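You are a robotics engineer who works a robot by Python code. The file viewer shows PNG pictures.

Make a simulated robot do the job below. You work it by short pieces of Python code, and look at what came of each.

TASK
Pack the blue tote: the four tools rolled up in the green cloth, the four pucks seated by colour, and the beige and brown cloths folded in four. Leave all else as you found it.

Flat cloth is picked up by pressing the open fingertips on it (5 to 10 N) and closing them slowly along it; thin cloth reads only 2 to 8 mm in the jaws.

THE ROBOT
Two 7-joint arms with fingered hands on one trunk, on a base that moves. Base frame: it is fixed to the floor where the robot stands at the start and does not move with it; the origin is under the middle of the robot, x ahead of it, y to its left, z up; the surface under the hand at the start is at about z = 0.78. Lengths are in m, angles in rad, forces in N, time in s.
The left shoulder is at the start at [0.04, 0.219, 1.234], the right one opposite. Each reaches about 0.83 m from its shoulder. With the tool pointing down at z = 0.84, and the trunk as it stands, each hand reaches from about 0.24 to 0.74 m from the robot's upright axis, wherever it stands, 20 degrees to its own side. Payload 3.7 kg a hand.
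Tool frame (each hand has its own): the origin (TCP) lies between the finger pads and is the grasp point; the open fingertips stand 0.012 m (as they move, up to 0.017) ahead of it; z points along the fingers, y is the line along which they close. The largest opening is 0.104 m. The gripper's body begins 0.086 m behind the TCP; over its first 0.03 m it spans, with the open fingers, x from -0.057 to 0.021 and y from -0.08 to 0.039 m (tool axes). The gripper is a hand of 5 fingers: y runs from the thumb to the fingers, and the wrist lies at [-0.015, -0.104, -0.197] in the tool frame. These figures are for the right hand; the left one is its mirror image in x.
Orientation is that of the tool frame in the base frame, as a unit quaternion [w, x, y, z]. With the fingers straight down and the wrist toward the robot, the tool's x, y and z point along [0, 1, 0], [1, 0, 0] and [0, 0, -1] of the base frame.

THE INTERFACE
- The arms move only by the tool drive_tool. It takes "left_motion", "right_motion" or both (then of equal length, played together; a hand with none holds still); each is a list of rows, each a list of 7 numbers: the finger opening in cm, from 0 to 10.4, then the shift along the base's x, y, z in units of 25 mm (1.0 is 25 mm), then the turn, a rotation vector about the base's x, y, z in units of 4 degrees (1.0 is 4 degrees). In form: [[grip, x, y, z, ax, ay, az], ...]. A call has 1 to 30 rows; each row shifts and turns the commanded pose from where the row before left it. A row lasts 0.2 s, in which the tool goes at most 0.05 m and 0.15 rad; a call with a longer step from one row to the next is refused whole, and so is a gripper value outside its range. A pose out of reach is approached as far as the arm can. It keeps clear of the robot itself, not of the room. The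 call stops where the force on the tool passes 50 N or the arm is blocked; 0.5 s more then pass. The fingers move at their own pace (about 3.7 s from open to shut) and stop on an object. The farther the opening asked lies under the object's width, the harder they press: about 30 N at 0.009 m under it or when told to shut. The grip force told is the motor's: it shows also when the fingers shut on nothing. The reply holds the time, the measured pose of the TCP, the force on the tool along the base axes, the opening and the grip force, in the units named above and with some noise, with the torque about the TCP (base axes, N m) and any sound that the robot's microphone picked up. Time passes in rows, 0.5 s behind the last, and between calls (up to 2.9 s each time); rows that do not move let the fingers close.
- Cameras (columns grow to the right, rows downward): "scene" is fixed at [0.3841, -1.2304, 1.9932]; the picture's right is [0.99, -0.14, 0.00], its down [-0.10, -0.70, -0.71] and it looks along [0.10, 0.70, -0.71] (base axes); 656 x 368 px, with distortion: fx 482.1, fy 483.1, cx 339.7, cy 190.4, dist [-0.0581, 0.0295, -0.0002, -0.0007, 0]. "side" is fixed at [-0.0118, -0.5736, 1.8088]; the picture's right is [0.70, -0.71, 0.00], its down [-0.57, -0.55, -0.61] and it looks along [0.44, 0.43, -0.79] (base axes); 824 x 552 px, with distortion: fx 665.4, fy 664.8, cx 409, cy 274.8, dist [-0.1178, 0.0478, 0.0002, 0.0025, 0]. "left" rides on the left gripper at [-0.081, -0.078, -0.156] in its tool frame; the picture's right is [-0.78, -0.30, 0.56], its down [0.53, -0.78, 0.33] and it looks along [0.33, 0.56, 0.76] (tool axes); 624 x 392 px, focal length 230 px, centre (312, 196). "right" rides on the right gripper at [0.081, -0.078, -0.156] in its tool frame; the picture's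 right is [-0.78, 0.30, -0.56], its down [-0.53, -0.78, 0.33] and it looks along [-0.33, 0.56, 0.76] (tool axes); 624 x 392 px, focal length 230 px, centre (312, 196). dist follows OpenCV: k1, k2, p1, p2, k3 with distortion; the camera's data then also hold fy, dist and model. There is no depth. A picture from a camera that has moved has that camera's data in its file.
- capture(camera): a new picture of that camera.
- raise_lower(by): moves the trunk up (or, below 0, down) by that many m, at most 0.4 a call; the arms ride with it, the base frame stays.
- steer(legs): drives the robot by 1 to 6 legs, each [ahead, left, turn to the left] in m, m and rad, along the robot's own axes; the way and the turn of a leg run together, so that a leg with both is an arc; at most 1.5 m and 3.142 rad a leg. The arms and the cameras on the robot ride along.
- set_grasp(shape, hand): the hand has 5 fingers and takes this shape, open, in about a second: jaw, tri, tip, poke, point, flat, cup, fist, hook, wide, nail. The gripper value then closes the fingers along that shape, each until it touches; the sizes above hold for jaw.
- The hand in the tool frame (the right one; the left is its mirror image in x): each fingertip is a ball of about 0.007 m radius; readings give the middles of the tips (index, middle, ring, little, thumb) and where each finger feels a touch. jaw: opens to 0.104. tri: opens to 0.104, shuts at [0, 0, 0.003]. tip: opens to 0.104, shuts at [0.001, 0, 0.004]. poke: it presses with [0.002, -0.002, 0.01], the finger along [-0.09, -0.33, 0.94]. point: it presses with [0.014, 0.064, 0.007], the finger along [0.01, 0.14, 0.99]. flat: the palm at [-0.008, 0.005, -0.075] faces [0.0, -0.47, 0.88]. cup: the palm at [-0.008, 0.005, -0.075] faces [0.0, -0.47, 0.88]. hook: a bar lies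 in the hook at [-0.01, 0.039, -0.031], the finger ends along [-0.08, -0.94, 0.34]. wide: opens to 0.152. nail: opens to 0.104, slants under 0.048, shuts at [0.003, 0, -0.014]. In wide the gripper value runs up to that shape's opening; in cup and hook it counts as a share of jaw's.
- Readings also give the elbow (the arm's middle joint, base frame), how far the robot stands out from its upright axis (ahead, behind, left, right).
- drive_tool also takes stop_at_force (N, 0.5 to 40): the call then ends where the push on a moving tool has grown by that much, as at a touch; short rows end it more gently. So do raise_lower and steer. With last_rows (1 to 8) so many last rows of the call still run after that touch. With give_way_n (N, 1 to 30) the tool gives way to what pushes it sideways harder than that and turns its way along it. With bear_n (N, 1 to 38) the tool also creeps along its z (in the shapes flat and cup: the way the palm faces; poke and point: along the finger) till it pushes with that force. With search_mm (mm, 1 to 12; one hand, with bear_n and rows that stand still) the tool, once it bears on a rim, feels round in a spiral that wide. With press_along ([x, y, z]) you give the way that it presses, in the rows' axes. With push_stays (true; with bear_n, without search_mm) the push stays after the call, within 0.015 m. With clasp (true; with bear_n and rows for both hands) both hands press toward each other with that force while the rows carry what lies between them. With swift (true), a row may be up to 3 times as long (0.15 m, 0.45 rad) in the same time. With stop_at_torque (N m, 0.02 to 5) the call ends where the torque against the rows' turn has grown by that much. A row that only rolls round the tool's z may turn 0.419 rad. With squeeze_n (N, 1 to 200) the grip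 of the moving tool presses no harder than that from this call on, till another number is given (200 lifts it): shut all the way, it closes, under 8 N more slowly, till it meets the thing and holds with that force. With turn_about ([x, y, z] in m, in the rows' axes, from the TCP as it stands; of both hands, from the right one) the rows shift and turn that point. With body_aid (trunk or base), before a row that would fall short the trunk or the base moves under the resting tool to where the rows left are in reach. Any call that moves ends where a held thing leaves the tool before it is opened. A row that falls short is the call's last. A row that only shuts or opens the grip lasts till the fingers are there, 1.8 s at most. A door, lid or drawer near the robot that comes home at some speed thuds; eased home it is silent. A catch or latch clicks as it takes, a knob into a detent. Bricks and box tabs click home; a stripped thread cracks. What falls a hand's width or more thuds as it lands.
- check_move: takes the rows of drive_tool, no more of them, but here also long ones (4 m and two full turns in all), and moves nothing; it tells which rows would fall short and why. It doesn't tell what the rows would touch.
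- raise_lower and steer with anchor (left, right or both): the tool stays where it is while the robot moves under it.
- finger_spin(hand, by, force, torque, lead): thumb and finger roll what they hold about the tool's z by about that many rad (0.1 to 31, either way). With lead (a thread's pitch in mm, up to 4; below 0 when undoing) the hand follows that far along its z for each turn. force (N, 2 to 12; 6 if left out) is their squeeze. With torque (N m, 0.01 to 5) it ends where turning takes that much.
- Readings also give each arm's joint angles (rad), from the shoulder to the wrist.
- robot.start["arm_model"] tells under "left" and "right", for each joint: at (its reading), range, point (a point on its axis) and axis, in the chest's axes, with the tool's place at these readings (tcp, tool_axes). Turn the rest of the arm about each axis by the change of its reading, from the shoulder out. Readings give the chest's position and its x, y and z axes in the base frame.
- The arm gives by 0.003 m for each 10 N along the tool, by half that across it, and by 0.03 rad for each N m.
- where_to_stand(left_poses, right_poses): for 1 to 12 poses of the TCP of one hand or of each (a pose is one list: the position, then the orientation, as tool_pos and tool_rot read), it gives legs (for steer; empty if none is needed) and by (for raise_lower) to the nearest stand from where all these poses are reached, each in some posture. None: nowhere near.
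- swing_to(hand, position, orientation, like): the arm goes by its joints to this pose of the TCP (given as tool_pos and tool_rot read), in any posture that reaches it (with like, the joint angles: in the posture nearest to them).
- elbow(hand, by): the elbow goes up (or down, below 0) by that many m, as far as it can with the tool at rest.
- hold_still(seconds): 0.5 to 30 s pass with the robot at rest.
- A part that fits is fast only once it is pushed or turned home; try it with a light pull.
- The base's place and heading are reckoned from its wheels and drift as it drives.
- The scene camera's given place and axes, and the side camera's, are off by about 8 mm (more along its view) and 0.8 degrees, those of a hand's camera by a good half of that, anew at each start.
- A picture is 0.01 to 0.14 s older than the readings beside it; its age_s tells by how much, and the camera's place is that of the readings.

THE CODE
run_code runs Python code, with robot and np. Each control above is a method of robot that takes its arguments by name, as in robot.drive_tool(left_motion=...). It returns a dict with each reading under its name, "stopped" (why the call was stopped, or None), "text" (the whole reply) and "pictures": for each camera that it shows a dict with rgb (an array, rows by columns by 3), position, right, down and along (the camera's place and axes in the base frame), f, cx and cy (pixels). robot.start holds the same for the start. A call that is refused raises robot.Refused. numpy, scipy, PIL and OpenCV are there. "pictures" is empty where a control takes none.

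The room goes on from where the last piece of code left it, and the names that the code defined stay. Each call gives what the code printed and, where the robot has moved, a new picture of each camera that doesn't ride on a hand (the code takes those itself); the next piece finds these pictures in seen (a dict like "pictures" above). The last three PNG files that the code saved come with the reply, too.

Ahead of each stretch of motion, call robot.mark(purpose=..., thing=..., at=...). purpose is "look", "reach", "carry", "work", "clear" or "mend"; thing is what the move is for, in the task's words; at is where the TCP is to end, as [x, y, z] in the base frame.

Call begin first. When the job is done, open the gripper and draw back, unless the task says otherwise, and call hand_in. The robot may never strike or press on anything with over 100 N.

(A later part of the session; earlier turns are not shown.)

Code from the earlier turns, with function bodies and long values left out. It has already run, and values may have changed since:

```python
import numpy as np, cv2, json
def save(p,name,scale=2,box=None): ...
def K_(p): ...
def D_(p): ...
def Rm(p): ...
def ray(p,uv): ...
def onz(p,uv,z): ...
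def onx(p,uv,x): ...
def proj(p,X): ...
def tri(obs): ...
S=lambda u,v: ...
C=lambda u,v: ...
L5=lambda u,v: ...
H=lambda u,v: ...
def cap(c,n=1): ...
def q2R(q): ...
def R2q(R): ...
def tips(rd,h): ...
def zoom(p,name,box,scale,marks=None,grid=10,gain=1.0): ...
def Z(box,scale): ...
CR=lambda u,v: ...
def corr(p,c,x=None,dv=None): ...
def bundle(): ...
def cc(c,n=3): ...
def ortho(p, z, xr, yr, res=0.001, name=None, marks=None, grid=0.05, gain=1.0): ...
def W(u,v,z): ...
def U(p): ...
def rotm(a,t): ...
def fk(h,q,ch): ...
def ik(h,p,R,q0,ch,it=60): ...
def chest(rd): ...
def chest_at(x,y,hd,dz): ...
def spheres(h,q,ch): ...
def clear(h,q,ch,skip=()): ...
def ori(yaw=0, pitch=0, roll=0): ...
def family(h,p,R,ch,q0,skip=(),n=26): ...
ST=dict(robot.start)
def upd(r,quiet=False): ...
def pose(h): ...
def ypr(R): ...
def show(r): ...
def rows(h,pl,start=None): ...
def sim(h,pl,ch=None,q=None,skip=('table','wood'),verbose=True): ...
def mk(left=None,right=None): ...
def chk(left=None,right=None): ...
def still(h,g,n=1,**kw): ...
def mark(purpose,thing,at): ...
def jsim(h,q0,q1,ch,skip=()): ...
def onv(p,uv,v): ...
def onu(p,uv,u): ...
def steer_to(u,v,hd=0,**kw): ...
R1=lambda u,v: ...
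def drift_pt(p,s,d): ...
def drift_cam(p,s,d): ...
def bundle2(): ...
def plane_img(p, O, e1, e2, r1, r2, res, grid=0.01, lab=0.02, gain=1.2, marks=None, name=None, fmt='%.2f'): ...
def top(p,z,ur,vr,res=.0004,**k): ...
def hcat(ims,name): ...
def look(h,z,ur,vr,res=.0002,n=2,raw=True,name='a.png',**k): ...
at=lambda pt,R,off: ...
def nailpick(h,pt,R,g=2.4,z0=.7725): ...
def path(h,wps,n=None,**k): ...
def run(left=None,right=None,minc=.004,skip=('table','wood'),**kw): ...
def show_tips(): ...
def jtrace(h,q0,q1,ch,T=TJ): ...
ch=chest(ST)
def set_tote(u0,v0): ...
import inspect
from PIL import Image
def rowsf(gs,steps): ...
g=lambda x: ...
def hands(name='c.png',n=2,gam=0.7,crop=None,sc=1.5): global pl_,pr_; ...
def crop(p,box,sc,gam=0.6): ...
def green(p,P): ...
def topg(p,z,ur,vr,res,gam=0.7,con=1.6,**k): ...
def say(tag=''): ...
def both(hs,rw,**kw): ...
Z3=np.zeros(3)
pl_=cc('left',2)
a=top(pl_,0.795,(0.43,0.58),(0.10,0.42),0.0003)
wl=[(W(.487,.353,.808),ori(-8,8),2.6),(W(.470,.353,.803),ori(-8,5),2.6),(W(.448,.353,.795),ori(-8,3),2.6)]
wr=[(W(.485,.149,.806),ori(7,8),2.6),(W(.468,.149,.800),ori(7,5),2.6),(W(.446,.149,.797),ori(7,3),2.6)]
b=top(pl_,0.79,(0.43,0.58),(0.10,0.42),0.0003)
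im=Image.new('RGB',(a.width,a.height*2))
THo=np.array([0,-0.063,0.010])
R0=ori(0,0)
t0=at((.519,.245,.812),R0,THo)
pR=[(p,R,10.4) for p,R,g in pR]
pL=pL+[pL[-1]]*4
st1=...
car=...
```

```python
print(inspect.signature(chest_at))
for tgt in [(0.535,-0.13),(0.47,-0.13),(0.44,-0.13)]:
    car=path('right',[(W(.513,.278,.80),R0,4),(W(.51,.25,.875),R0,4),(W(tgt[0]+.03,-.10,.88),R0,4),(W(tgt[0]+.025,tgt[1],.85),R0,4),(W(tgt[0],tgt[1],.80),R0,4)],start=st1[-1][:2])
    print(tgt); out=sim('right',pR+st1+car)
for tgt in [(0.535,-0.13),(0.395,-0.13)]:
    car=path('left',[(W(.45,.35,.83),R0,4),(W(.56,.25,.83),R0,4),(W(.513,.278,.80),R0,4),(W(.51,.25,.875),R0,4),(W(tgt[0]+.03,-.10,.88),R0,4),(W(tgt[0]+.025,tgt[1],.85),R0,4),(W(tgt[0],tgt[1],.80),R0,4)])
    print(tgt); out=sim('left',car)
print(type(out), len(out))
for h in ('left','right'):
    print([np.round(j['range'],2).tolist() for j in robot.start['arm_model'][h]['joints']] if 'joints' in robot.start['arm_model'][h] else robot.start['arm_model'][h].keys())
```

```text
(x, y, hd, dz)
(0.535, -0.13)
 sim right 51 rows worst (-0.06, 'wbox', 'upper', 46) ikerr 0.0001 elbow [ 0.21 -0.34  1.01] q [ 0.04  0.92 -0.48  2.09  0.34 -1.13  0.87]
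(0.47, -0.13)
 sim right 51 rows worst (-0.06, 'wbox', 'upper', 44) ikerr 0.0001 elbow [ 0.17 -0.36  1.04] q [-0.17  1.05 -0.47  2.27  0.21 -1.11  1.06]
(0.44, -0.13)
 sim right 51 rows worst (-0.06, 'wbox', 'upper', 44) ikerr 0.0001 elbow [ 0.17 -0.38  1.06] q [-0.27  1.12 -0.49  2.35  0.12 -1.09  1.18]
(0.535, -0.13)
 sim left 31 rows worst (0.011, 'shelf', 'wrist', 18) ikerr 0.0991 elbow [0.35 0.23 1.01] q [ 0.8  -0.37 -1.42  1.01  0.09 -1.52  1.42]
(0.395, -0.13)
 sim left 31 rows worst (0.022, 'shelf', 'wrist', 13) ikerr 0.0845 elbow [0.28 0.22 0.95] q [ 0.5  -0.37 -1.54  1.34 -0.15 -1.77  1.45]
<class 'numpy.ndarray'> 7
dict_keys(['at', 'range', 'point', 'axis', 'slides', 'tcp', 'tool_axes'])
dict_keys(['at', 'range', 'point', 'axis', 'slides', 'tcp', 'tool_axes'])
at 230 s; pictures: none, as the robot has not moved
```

```python
qR=np.array(ST['right_joint angles']); qL=np.array(ST['left_joint angles'])
print(np.round(robot.start['arm_model']['right']['range'],2).tolist())
print(np.round(robot.start['arm_model']['right']['point'],3).tolist())
ch=chest(ST)
f=family('right',W(.535,-.13,.80),R0,ch,qR,skip=('table','wood'))
print(type(f),len(f))
for x in f[:30]: print(x)
```

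```text
[[-1.15, 2.97], [-0.4, 2.57], [-2.57, 2.57], [0.03, 2.51], [-2.86, 2.86], [-2.01, 2.01], [-3.0, 3.0]]
[[0.037, -0.149, 0.001], [0.037, -0.217, 0.001], [0.053, -0.307, 0.029], [0.108, -0.513, 0.094], [0.196, -0.476, 0.086], [0.36, -0.366, 0.059], [0.393, -0.366, 0.015]]
<class 'list'> 29
(array([ 0.2014, -0.0005,  0.9083]), array([ 0.09  , -0.3711,  0.5592,  2.0895, -0.0178, -1.408 , -0.5942]), (0.047, 'toteN', 'elbow'))
(array([ 0.1925, -0.0153,  0.9023]), array([ 0.0575, -0.3193,  0.5081,  2.0895,  0.004 , -1.4084, -0.5288]), (0.046, 'toteN', 'elbow'))
(array([ 0.1772, -0.0458,  0.8936]), array([ 0.0039, -0.2153,  0.4165,  2.0895,  0.046 , -1.4053, -0.4024]), (0.046, 'toteN', 'elbow'))
(array([ 0.164 , -0.0789,  0.8885]), array([-0.0398, -0.105 ,  0.3305,  2.0895,  0.088 , -1.3968, -0.2736]), (0.048, 'toteN', 'elbow'))
(array([ 0.1536, -0.1138,  0.8875]), array([-0.074 ,  0.0099,  0.2489,  2.0895,  0.1292, -1.3828, -0.1434]), (0.051, 'toteN', 'elbow'))
(array([ 0.1463, -0.1496,  0.8908]), array([-0.0992,  0.1281,  0.17  ,  2.0894,  0.1686, -1.3636, -0.0124]), (0.055, 'toteN', 'elbow'))
(array([ 0.1423, -0.1854,  0.8982]), array([-0.1152,  0.2483,  0.0921,  2.0894,  0.2053, -1.3394,  0.1187]), (0.057, 'switch', 'elbow'))
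(array([ 0.1417, -0.2204,  0.9096]), array([-0.1218,  0.3692,  0.0134,  2.0894,  0.2387, -1.3107,  0.2495]), (0.032, 'switch', 'elbow'))
(array([ 0.1446, -0.2535,  0.9246]), array([-0.1182,  0.4893, -0.0683,  2.0894,  0.268 , -1.2783,  0.3794]), (0.008, 'switch', 'elbow'))
(array([ 0.1506, -0.2839,  0.9427]), array([-0.1027,  0.6066, -0.1552,  2.0894,  0.2926, -1.2432,  0.5074]), (-0.016, 'switch', 'elbow'))
(array([ 0.1594, -0.3107,  0.963 ]), array([-0.0734,  0.7188, -0.2496,  2.0894,  0.3119, -1.2066,  0.6323]), (-0.036, 'switch', 'elbow'))
(array([ 0.1704, -0.3332,  0.9846]), array([-0.0283,  0.8228, -0.3537,  2.0894,  0.3258, -1.1699,  0.752 ]), (-0.057, 'wbox', 'upper'))
(array([ 0.1825, -0.3513,  1.0061]), array([ 0.0341,  0.9151, -0.4686,  2.0894,  0.3345, -1.1348,  0.864 ]), (-0.06, 'wbox', 'upper'))
(array([ 0.195 , -0.3649,  1.0264]), array([ 0.1134,  0.9931, -0.5936,  2.0894,  0.3387, -1.1027,  0.966 ]), (-0.06, 'wbox', 'upper'))
(array([ 0.207 , -0.3747,  1.0449]), array([ 0.2073,  1.0559, -0.7269,  2.0894,  0.3393, -1.0743,  1.0569]), (-0.06, 'wbox', 'upper'))
(array([ 0.2182, -0.3816,  1.0613]), array([ 0.3124,  1.1043, -0.8657,  2.0894,  0.3375, -1.0497,  1.1372]), (-0.06, 'wbox', 'upper'))
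(array([ 0.2182, -0.3816,  1.0613]), array([ 0.3124,  1.1043, -0.8657,  2.0894,  0.3375, -1.0497,  1.1372]), (-0.06, 'wbox', 'upper'))
(array([ 0.2285, -0.3863,  1.0758]), array([ 0.4252,  1.1403, -1.0078,  2.0895,  0.3339, -1.0282,  1.2086]), (-0.06, 'wbox', 'upper'))
(array([ 0.238 , -0.3894,  1.0889]), array([ 0.5432,  1.1659, -1.1518,  2.0895,  0.3292, -1.0093,  1.2733]), (-0.06, 'wbox', 'upper'))
(array([ 0.247 , -0.3914,  1.1009]), array([ 0.6644,  1.1828, -1.2968,  2.0895,  0.3235, -0.9922,  1.3334]), (-0.06, 'wbox', 'upper'))
(array([ 0.2557, -0.3924,  1.1121]), array([ 0.7874,  1.1922, -1.4422,  2.0895,  0.317 , -0.9763,  1.3909]), (-0.06, 'wbox', 'upper'))
(array([ 0.2643, -0.3926,  1.123 ]), array([ 0.9112,  1.1948, -1.5876,  2.0896,  0.3095, -0.9612,  1.4474]), (-0.06, 'wbox', 'upper'))
(array([ 0.273 , -0.3921,  1.1338]), array([ 1.0347,  1.1907, -1.7329,  2.0896,  0.3008, -0.9465,  1.5049]), (-0.06, 'wbox', 'upper'))
(array([ 0.2821, -0.3909,  1.1448]), array([ 1.1569,  1.1797, -1.8776,  2.0896,  0.2907, -0.9317,  1.5651]), (-0.06, 'wbox', 'upper'))
(array([ 0.2919, -0.3886,  1.1563]), array([ 1.2766,  1.1611, -2.0214,  2.0897,  0.2787, -0.9166,  1.6299]), (-0.06, 'wbox', 'upper'))
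(array([ 0.3026, -0.3852,  1.1685]), array([ 1.3922,  1.1337, -2.1633,  2.0897,  0.2639, -0.9009,  1.7018]), (-0.06, 'wbox', 'upper'))
(array([ 0.3145, -0.3801,  1.1818]), array([ 1.5014,  1.0963, -2.3019,  2.0898,  0.2457, -0.8844,  1.7831]), (-0.06, 'wbox', 'upper'))
(array([ 0.3279, -0.3729,  1.196 ]), array([ 1.6012,  1.0472, -2.4352,  2.0898,  0.2228, -0.8673,  1.8763]), (-0.059, 'wbox', 'upper'))
(array([ 0.3393, -0.3654,  1.208 ]), array([ 1.6721,  1.    , -2.5356,  2.0905,  0.201 , -0.854 ,  1.9591]), (-0.044, 'wbox', 'upper'))
at 230 s; pictures: none, as the robot has not moved
```

```python
def elbowz(h,q,ch): 
    f=fk(h,q,ch); return f
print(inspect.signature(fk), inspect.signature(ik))
c1=path('right',[(W(.513,.278,.795),R0,4),(W(.513,.27,.85),R0,4),(W(.54,.17,.875),R0,4),(W(.56,.02,.885),R0,4)],start=st1[-1][:2])
q1=sim('right',pR+st1+c1)
f=family('right',W(.56,.02,.885),R0,ch,q1,skip=('table','wood'))
c2=path('right',[(W(.575,-.10,.875),R0,4),(W(.575,-.12,.84),R0,4),(W(.54,-.12,.795),R0,4)],start=c1[-1][:2])
for e,q,c in f[:16]:
    print(np.round(e,3),np.round(q,2),c,end=' -> ')
    sim('right',c2,q=q)
```

```text
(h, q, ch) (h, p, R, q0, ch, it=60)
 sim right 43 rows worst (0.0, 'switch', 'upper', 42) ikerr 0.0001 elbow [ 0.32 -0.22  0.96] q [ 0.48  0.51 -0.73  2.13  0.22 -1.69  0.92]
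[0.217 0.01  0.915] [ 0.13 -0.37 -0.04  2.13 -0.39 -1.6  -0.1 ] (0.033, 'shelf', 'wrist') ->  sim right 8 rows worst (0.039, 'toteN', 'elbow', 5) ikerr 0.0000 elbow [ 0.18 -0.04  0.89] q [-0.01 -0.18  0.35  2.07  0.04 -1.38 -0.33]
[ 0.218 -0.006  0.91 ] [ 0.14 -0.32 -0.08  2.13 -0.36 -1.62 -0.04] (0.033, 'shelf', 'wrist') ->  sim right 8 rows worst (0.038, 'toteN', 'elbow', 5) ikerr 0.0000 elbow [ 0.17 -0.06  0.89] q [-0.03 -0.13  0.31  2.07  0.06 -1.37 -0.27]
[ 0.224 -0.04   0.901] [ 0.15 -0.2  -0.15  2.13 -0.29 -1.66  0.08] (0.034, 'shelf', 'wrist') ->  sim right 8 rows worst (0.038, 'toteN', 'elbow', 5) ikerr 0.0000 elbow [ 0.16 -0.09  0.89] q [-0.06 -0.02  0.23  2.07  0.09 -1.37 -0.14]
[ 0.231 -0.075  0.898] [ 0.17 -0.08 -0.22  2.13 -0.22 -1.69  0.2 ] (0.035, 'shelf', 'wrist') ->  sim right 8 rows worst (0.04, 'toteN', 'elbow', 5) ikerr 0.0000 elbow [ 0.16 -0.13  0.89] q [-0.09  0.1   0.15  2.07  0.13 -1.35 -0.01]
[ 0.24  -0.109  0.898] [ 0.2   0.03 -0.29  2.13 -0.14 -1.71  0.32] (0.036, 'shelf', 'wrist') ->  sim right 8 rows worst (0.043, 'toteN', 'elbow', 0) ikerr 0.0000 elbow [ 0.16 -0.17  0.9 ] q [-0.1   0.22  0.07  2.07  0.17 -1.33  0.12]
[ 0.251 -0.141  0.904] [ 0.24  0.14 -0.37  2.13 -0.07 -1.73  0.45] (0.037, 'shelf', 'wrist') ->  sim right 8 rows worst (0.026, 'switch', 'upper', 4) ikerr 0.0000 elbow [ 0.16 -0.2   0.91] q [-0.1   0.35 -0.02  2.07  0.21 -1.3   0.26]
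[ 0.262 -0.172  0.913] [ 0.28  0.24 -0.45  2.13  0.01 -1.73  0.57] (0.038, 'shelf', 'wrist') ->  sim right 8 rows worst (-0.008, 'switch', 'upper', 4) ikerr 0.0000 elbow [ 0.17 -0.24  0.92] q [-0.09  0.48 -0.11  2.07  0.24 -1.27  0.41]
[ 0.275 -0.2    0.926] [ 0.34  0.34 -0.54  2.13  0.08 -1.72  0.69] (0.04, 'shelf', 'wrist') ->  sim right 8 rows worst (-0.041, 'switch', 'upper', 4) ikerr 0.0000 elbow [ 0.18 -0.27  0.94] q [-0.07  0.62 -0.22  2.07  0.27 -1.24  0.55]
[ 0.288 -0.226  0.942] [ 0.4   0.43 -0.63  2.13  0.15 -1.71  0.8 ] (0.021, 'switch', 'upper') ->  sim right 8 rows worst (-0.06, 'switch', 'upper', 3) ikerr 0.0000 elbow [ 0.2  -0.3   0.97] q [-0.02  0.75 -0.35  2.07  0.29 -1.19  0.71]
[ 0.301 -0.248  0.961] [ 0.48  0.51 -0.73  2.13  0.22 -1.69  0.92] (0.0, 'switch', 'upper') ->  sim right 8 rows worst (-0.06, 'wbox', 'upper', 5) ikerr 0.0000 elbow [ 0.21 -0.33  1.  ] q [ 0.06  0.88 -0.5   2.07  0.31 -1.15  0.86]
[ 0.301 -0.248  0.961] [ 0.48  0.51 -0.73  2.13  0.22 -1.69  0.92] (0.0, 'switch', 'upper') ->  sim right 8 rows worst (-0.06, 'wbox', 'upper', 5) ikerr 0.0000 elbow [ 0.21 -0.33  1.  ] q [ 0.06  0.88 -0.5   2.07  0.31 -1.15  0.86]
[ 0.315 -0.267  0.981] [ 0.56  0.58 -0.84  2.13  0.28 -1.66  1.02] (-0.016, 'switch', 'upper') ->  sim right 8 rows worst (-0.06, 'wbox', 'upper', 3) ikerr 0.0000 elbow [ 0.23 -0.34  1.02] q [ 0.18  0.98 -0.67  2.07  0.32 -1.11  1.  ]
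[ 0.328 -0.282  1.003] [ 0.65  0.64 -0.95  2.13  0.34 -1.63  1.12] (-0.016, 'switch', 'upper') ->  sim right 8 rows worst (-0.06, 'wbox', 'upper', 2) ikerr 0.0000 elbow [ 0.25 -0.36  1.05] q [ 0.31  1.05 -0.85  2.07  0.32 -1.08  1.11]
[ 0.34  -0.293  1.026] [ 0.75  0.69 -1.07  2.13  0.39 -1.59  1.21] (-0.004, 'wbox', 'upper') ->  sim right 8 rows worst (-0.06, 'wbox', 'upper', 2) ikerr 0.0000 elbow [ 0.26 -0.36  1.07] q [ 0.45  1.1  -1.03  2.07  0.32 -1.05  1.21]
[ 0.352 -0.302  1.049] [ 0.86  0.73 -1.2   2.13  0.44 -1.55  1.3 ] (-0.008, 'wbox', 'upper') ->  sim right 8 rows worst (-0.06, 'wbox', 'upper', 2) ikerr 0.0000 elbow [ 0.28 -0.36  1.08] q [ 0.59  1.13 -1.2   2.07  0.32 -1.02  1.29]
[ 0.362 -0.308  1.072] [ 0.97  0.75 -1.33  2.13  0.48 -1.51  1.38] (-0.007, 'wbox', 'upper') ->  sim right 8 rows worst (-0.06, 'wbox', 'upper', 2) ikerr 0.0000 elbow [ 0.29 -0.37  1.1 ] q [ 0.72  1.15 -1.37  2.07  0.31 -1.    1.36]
at 230 s; pictures: none, as the robot has not moved
```

```python
mark('work','green cloth (stroke the outer hem down)',st1[-1][0])
r=run(pL,pR)
robot.capture(camera='right'); pr_=cc('right',2); a=top(pr_,0.797,(0.42,0.58),(0.10,0.42),0.0003)
st1=path('right',[(at((.517,.245,.797),R0,THo),R0,10.4),(at((.50,.245,.793),R0,THo),R0,10.4),(at((.485,.245,.791),R0,THo),R0,10.4),(at((.47,.245,.783),R0,THo),R0,10.4),(at((.447,.245,.7808),R0,THo),R0,10.4)],n=16)
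r=run(right=st1,stop_at_force=9)
print(ST['right_fingertips'])
robot.capture(camera='right'); hands(n=2); b=top(pr_,0.79,(0.42,0.58),(0.10,0.42),0.0003)
im=Image.new('RGB',(a.width,a.height*2)); im.paste(a,(0,0)); im.paste(b,(0,a.height)); im.save('a.png')
```

```text
t 233.2 stopped: None | base [0.1195, 0.1143, 0.008] chest z 1.2037
  left uvz [0.4604 0.5001 0.87  ] ypr [-8.  -0.3  0.1] F [0.0, -0.3, -0.4] w 0.0256 gf 0.1 elb [0.13 0.66 1.2 ] q [ 0.7   1.57 -1.21  2.14  0.89 -0.57  0.61] (0.117, 'shelf', 'cam')
  right uvz [0.5814 0.2461 0.822 ] ypr [ 4.4 -0.  -0.2] F [-0.5, 0.2, 0.0] w 0.1036 gf 0.2 elb [ 0.4  -0.05  0.99] q [ 0.8  -0.02 -1.24  1.44  0.13 -1.56  1.29] (0.067, 'shelf', 'wrist')
   {"left joints allow a turn about the tool's z of": [0.0, -2.269], "right joints allow a turn about the tool's z of": [0.524, -2.443], 'stops so far': '1, the hardest at 52 N'}
t 237.3 stopped: None | base [0.1195, 0.1143, 0.008] chest z 1.2037
  left uvz [0.4603 0.5001 0.87  ] ypr [-8.  -0.3  0.1] F [-0.2, -0.2, -0.5] w 0.0256 gf 0.0 elb [0.13 0.66 1.19] q [ 0.7   1.57 -1.21  2.14  0.89 -0.57  0.61] (0.117, 'shelf', 'cam')
  right uvz [0.5113 0.2441 0.7924] ypr [ 4.4  0.3 -0.3] F [1.2, 0.2, 3.0] w 0.104 gf 0.1 elb [ 0.37 -0.06  0.96] q [ 0.67  0.   -1.34  1.59  0.01 -1.64  1.4 ] (0.07, 'toteL', 'elbow')
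   {'right_touch': [None, [-0.0076, 0.0638, 0.011], None, None, None], "right joints allow a turn about the tool's z of": [0.524, -2.967], 'stops so far': '1, the hardest at 52 N'}
[[0.0061, 0.0581, 0.0023], [-0.0106, 0.0605, 0.004], [-0.0269, 0.06, 0.0005], [-0.0432, 0.057, -0.0194], [0.0001, -0.0601, 0.0018]]
at 237 s; pictures: scene, side, c.png, a.png
```

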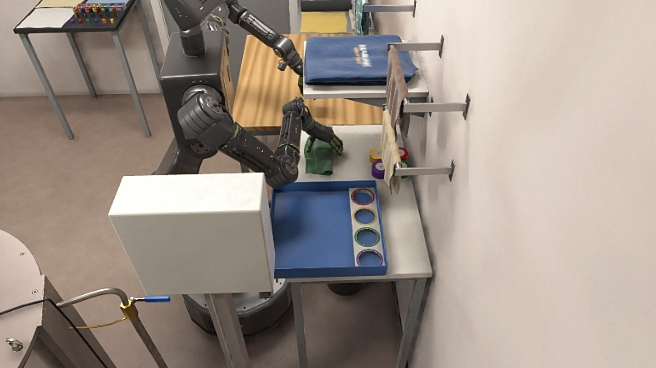

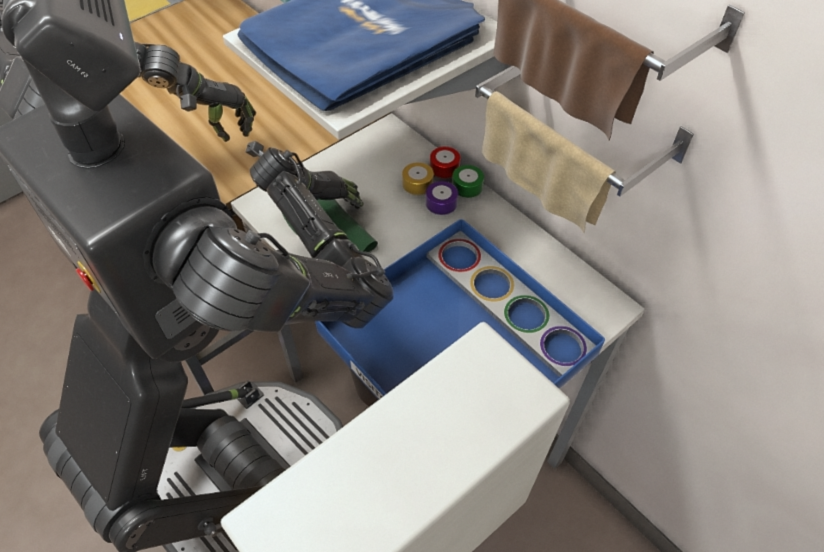

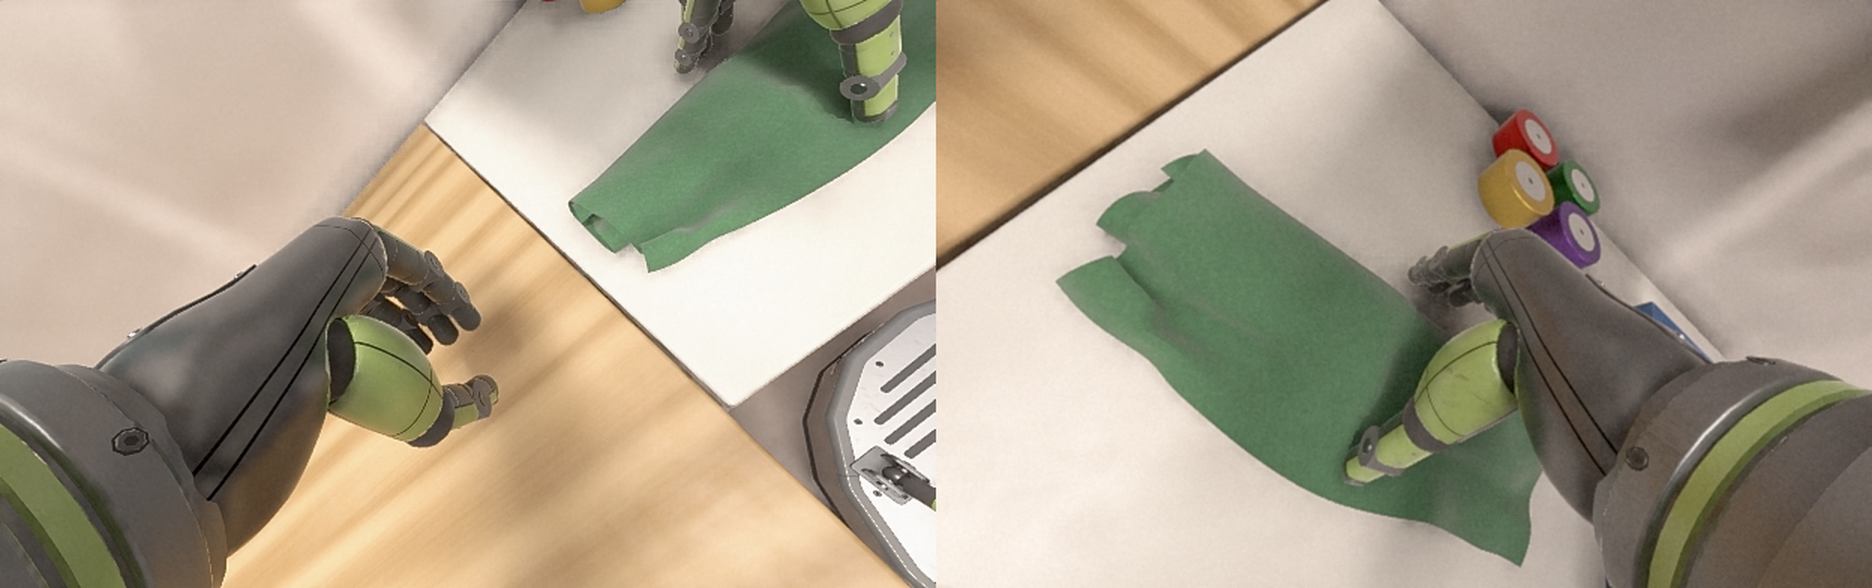

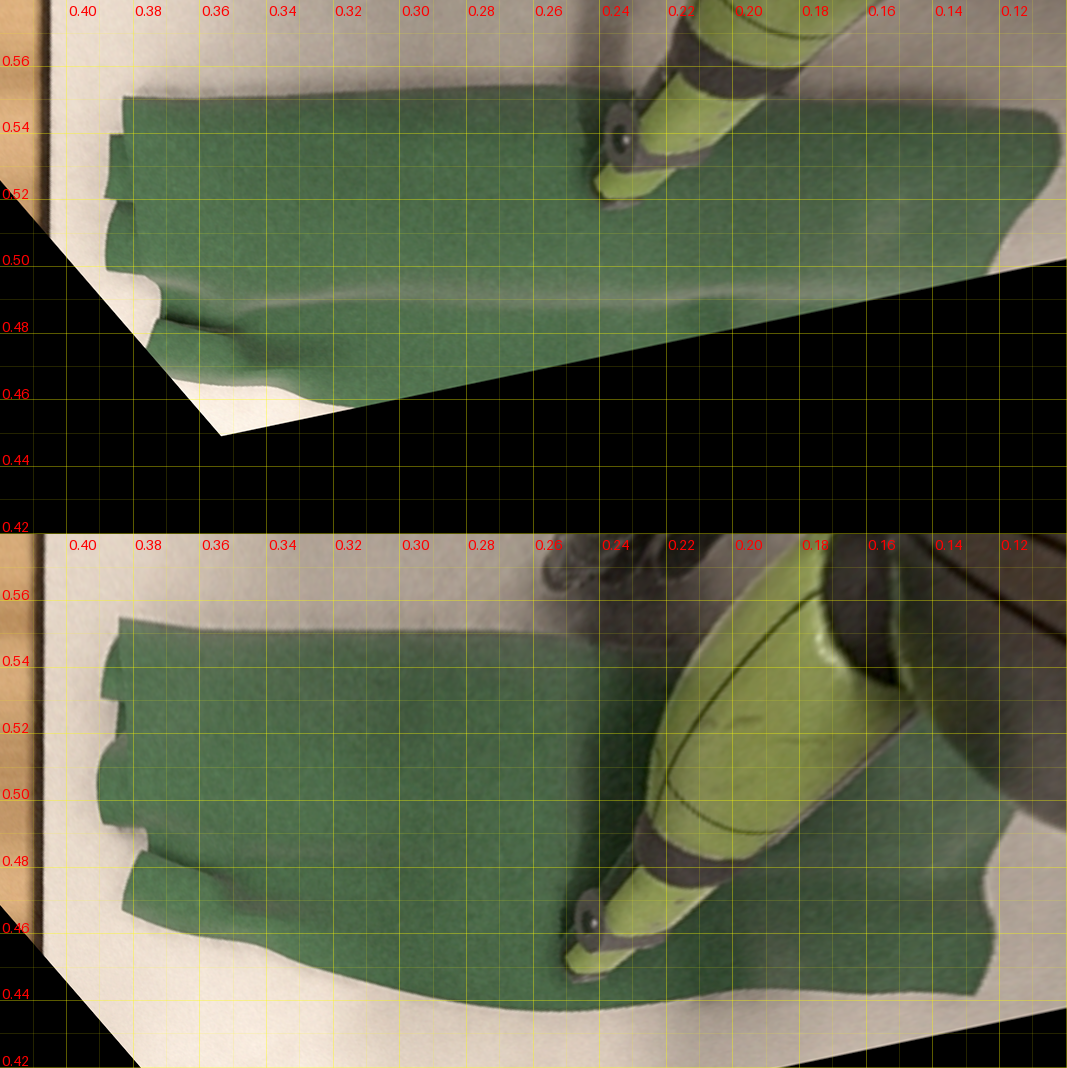

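```python
print(np.round(R0,3))
R0=np.array([[0,1,0],[1,0,0],[0,0,-1.]])   # restore the helper's reference frame, which I had overwritten
RD=ori(0,0)
print(np.round(RD,3), ypr(pose('right')[1]), ypr(pose('left')[1]))
mark('reach','tools rolled in the green cloth',W(.518,.275,.7928))
pR=path('right',[(W(.513,.252,.797),RD,9.6),(W(.517,.274,.797),RD,8.2),(W(.518,.275,.7932),RD,7.6)],n=6)
chk(None,pR)
r=run(right=pR,squeeze_n=14)
r=both(['right'],rowsf([0]*7,[Z3]*7),squeeze_n=14); say()
print(r.get('right_touch'),ST['right_fingertips'])
robot.capture(camera='right'); hands(n=2)
```

```text
[[ 0.075  0.997  0.   ]
 [ 0.997 -0.075  0.   ]
 [ 0.     0.    -1.   ]]
[[ 0.075  0.997  0.   ]
 [ 0.997 -0.075  0.   ]
 [ 0.     0.    -1.   ]] [ 0.1  0.3 -0.3] [-12.3  -0.3   0.1]
 sim right 6 rows worst (0.071, 'toteL', 'elbow', 0) ikerr 0.0001 elbow [ 0.37 -0.03  0.97] q [ 0.7  -0.09 -1.33  1.46  0.02 -1.61  1.39]
 check: ['every row is in reach']
t 239.0 stopped: None | base [0.1195, 0.1143, 0.008] chest z 1.2041
  left uvz [0.4604 0.5    0.8701] ypr [-12.3  -0.3   0.1] F [0.0, -0.2, -0.1] w 0.0256 gf 0.0 elb [0.13 0.66 1.19] q [ 0.7   1.57 -1.21  2.14  0.89 -0.57  0.61] (0.117, 'shelf', 'cam')
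  right uvz [0.5175 0.275  0.7932] ypr [ 0.1 -0.2  0.1] F [0.9, 0.2, 2.8] w 0.0756 gf 0.1 elb [ 0.39 -0.04  0.98] q [ 0.79 -0.08 -1.44  1.47  0.13 -1.6   1.5 ] (0.092, 'toteL', 'elbow')
   {'right_touch': [None, [-0.0086, 0.044, 0.0108], None, None, None], "right joints allow a turn about the tool's z of": [0.349, -2.618], 'stops so far': '1, the hardest at 52 N'}
t 244.0 stopped: None | base [0.1195, 0.1143, 0.008] chest z 1.2041
  left uvz [0.4601 0.5    0.8701] ypr [-12.3  -0.3   0.1] F [0.0, -0.6, -0.4] w 0.0256 gf 0.1 elb [0.13 0.66 1.19] q [ 0.7   1.57 -1.21  2.14  0.89 -0.57  0.61] (0.117, 'shelf', 'cam')
  right uvz [0.5167 0.2754 0.7925] ypr [ 0.2 -0.7  0.3] F [-1.6, -0.2, 5.1] w 0.0036 gf 13.8 elb [ 0.39 -0.04  0.98] q [ 0.79 -0.08 -1.43  1.46  0.14 -1.6   1.49] (0.092, 'toteL', 'elbow')
   {'left_mean force': [0.09, -0.4, -0.47], 'right_mean force': [1.36, -0.23, 4.98], 'right_touch': [[0.0062, 0.0024, 0.0066], [-0.0093, -0.008, 0.0005], None, [-0.0419, -0.0026, -0.014], [0.0002, -0.0185, -0.0072]], "right joints allow a turn about the tool's z of": [0.349, -2.618], 'stops so far': '1, the hardest at 52 N'}
 left w 0.0256 gf 0.1 [[-0.0064, 0.0198, 0.0038], [0.0106, 0.0204, 0.0035], [-0.0003, -0.0201, 0.0031]]
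 right w 0.0036 gf 13.8 [[0.0079, -0.0003, 0.0032], [-0.0101, -0.0041, 0.0025], [0.0009, -0.0227, 0.0031]]
[[0.0062, 0.0024, 0.0066], [-0.0093, -0.008, 0.0005], None, [-0.0419, -0.0026, -0.014], [0.0002, -0.0185, -0.0072]] [[0.0079, -0.0003, 0.0032], [-0.0101, -0.0041, 0.0025], [-0.0279, 0.0001, -0.0004], [-0.0428, 0.0017, -0.0118], [0.0009, -0.0227, 0.0031]]
at 245 s; pictures: scene, side, c.png
```

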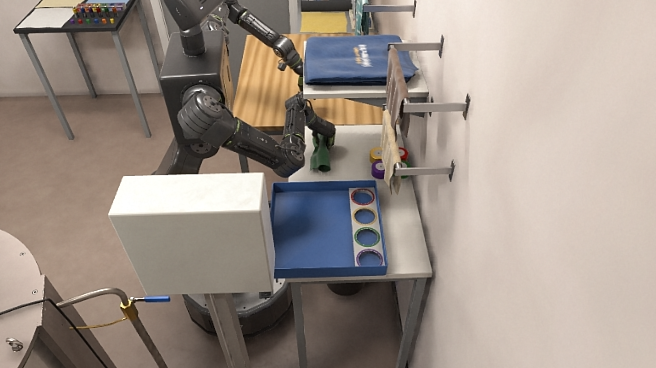

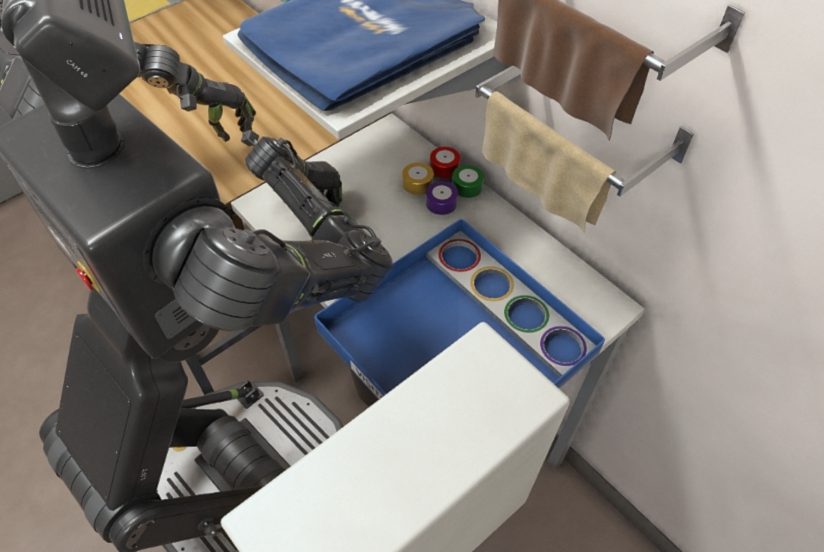

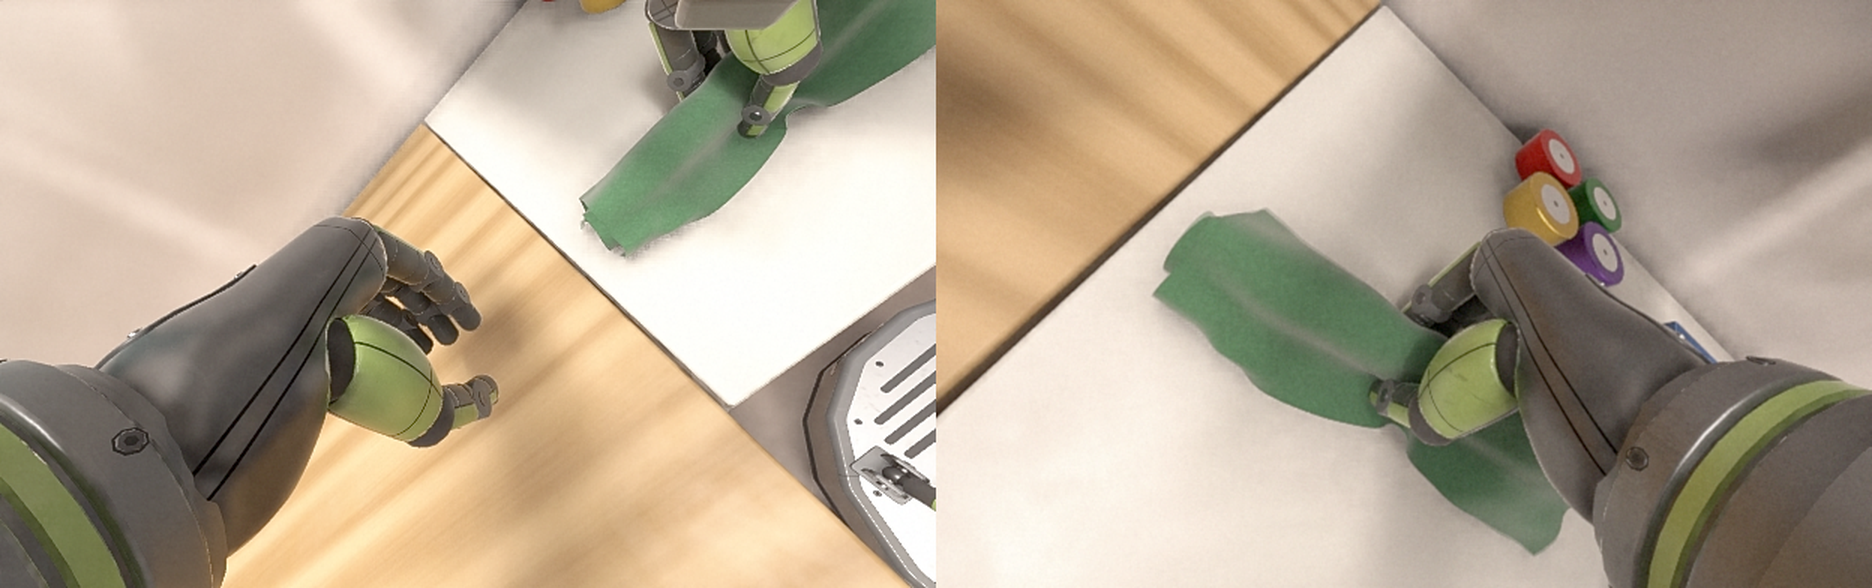

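```python
pl_=cc('left',5); pr_=cc('right',5); pd=cc('side',6); ps=cc('scene',6)
hcat([crop(pl_,(370,0,624,190),4),crop(pr_,(130,120,440,390),3)],'a.png')
b=top(pr_,0.795,(0.42,0.58),(0.10,0.42),0.0003)
c=top(pl_,0.792,(0.42,0.58),(0.10,0.42),0.0003)
im=Image.new('RGB',(b.width,b.height*2)); im.paste(b,(0,0)); im.paste(c,(0,b.height)); im.save('b.png')
crop(ps,(295,110,365,190),10).save('c.png')
```

```text
at 251 s; pictures: a.png, b.png, c.png
```

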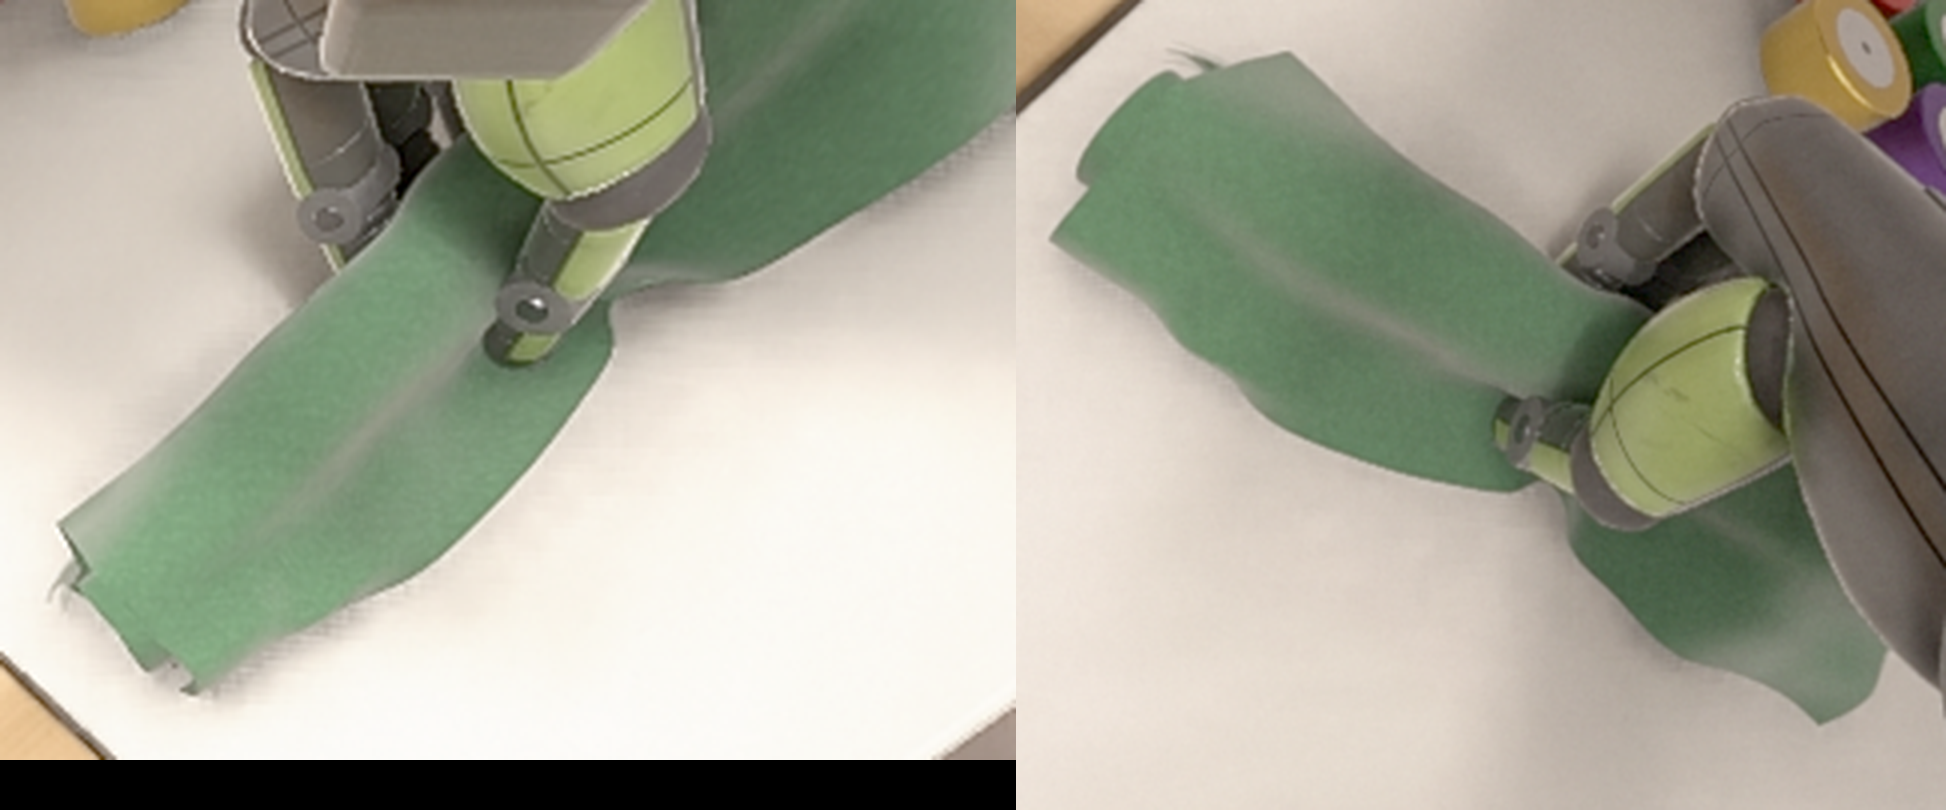

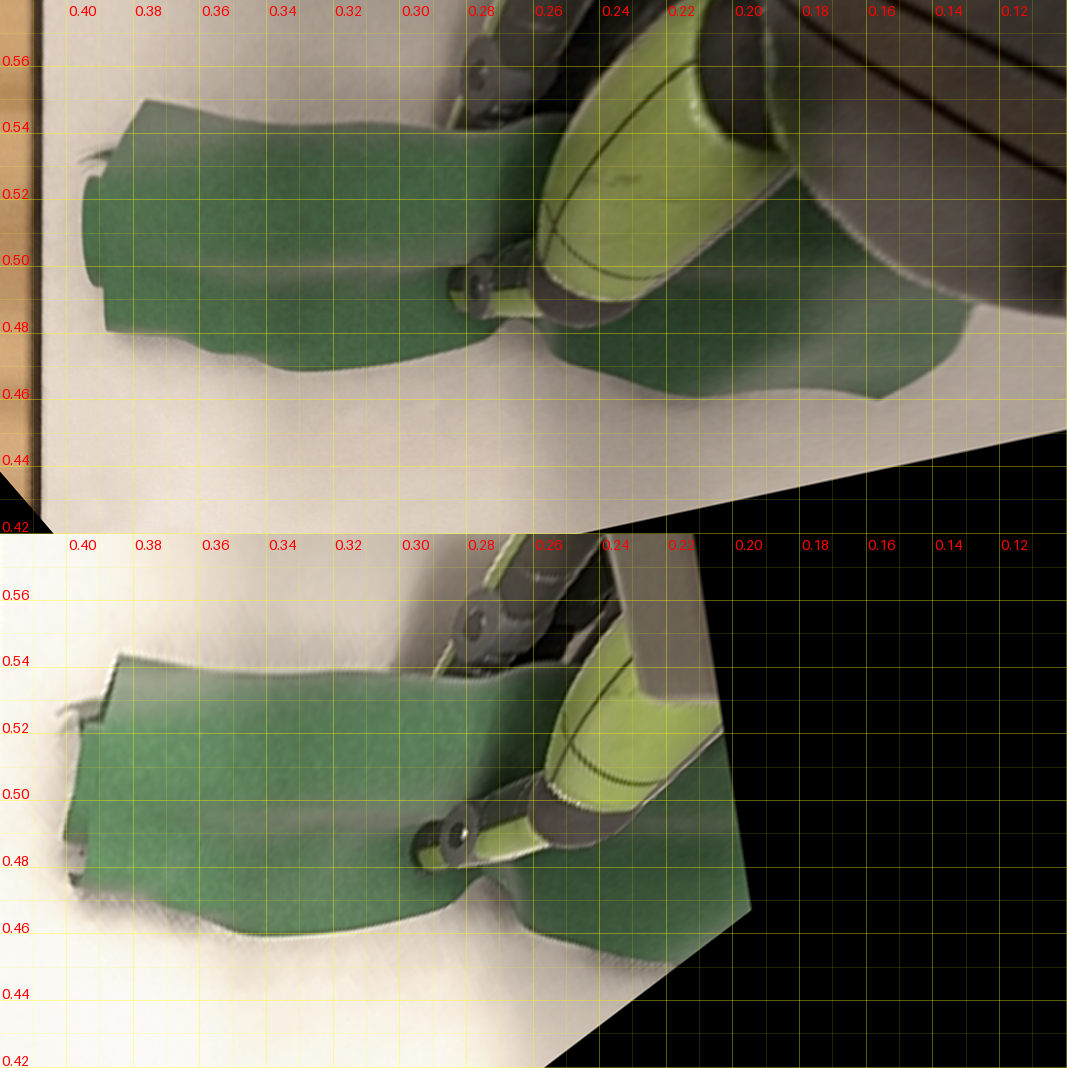

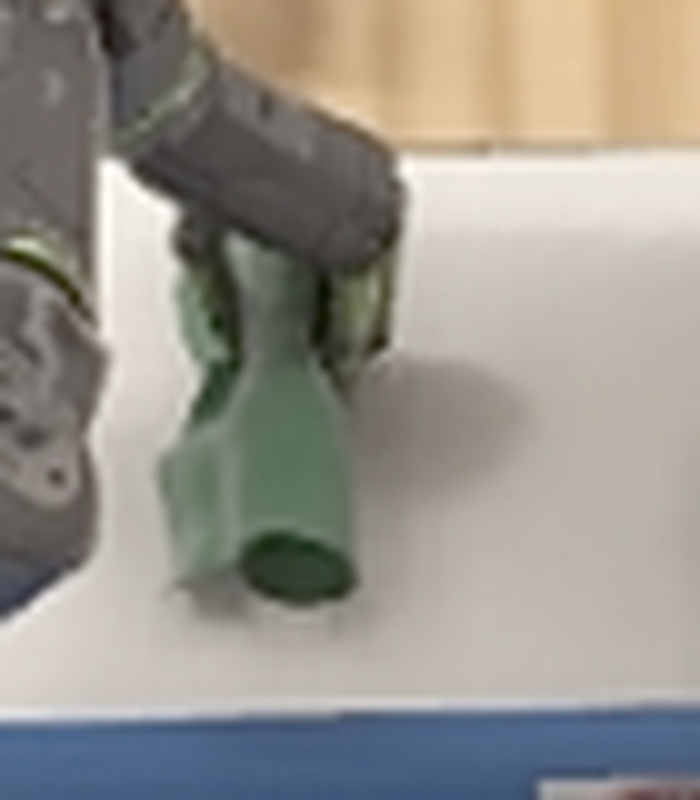

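```python
mark('carry','tools rolled in the green cloth',W(.545,-.12,.797))
pR=path('right',[(W(.517,.275,.806),RD,0),(W(.518,.272,.828),RD,0)],n=7)
pR+= [pR[-1]]*2
r=run(right=pR); say(); print(r.get('right_touch'),ST['right_fingertips'])
robot.capture(camera='right'); hands(n=1)
ps=cc('scene',3); pd=cc('side',3)
hcat([crop(ps,(295,100,365,190),9),crop(pd,(270,130,420,270),5.78)],'a.png')
```

```text
t 253.2 stopped: None | base [0.1195, 0.1143, 0.008] chest z 1.2037
  left uvz [0.4604 0.5001 0.87  ] ypr [-12.3  -0.3   0.1] F [0.1, 0.0, -0.3] w 0.0256 gf 0.1 elb [0.13 0.66 1.19] q [ 0.7   1.57 -1.21  2.14  0.89 -0.57  0.61] (0.117, 'shelf', 'cam')
  right uvz [0.5189 0.2711 0.8271] ypr [-0.2 -0.1  0.1] F [0.2, 0.3, -1.2] w 0.0032 gf 14.4 elb [ 0.42 -0.04  1.01] q [ 0.92 -0.05 -1.5   1.55  0.27 -1.67  1.58] (0.064, 'shelf', 'wrist')
   {'left_mean force': [0.14, 0.14, -0.31], 'right_mean force': [-0.15, 0.19, -1.18], 'right_touch': [[0.01, -0.0014, -0.007], [-0.0086, -0.0081, -0.0021], None, [-0.042, -0.0035, -0.0139], [0.0007, -0.0189, -0.0088]], "right joints allow a turn about the tool's z of": [0.524, -2.793], 'stops so far': '1, the hardest at 52 N'}
 left w 0.0256 gf 0.1 [[-0.0064, 0.0198, 0.0038], [0.0106, 0.0204, 0.0035], [-0.0003, -0.0201, 0.0031]]
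 right w 0.0032 gf 14.4 [[0.0082, 0.001, 0.0022], [-0.0095, -0.0046, 0.0023], [0.0015, -0.0207, 0.0029]]
[[0.01, -0.0014, -0.007], [-0.0086, -0.0081, -0.0021], None, [-0.042, -0.0035, -0.0139], [0.0007, -0.0189, -0.0088]] [[0.0082, 0.001, 0.0022], [-0.0095, -0.0046, 0.0023], [-0.0279, 0.0001, -0.0004], [-0.0428, 0.0017, -0.0118], [0.0015, -0.0207, 0.0029]]
at 255 s; pictures: scene, side, c.png, a.png
```

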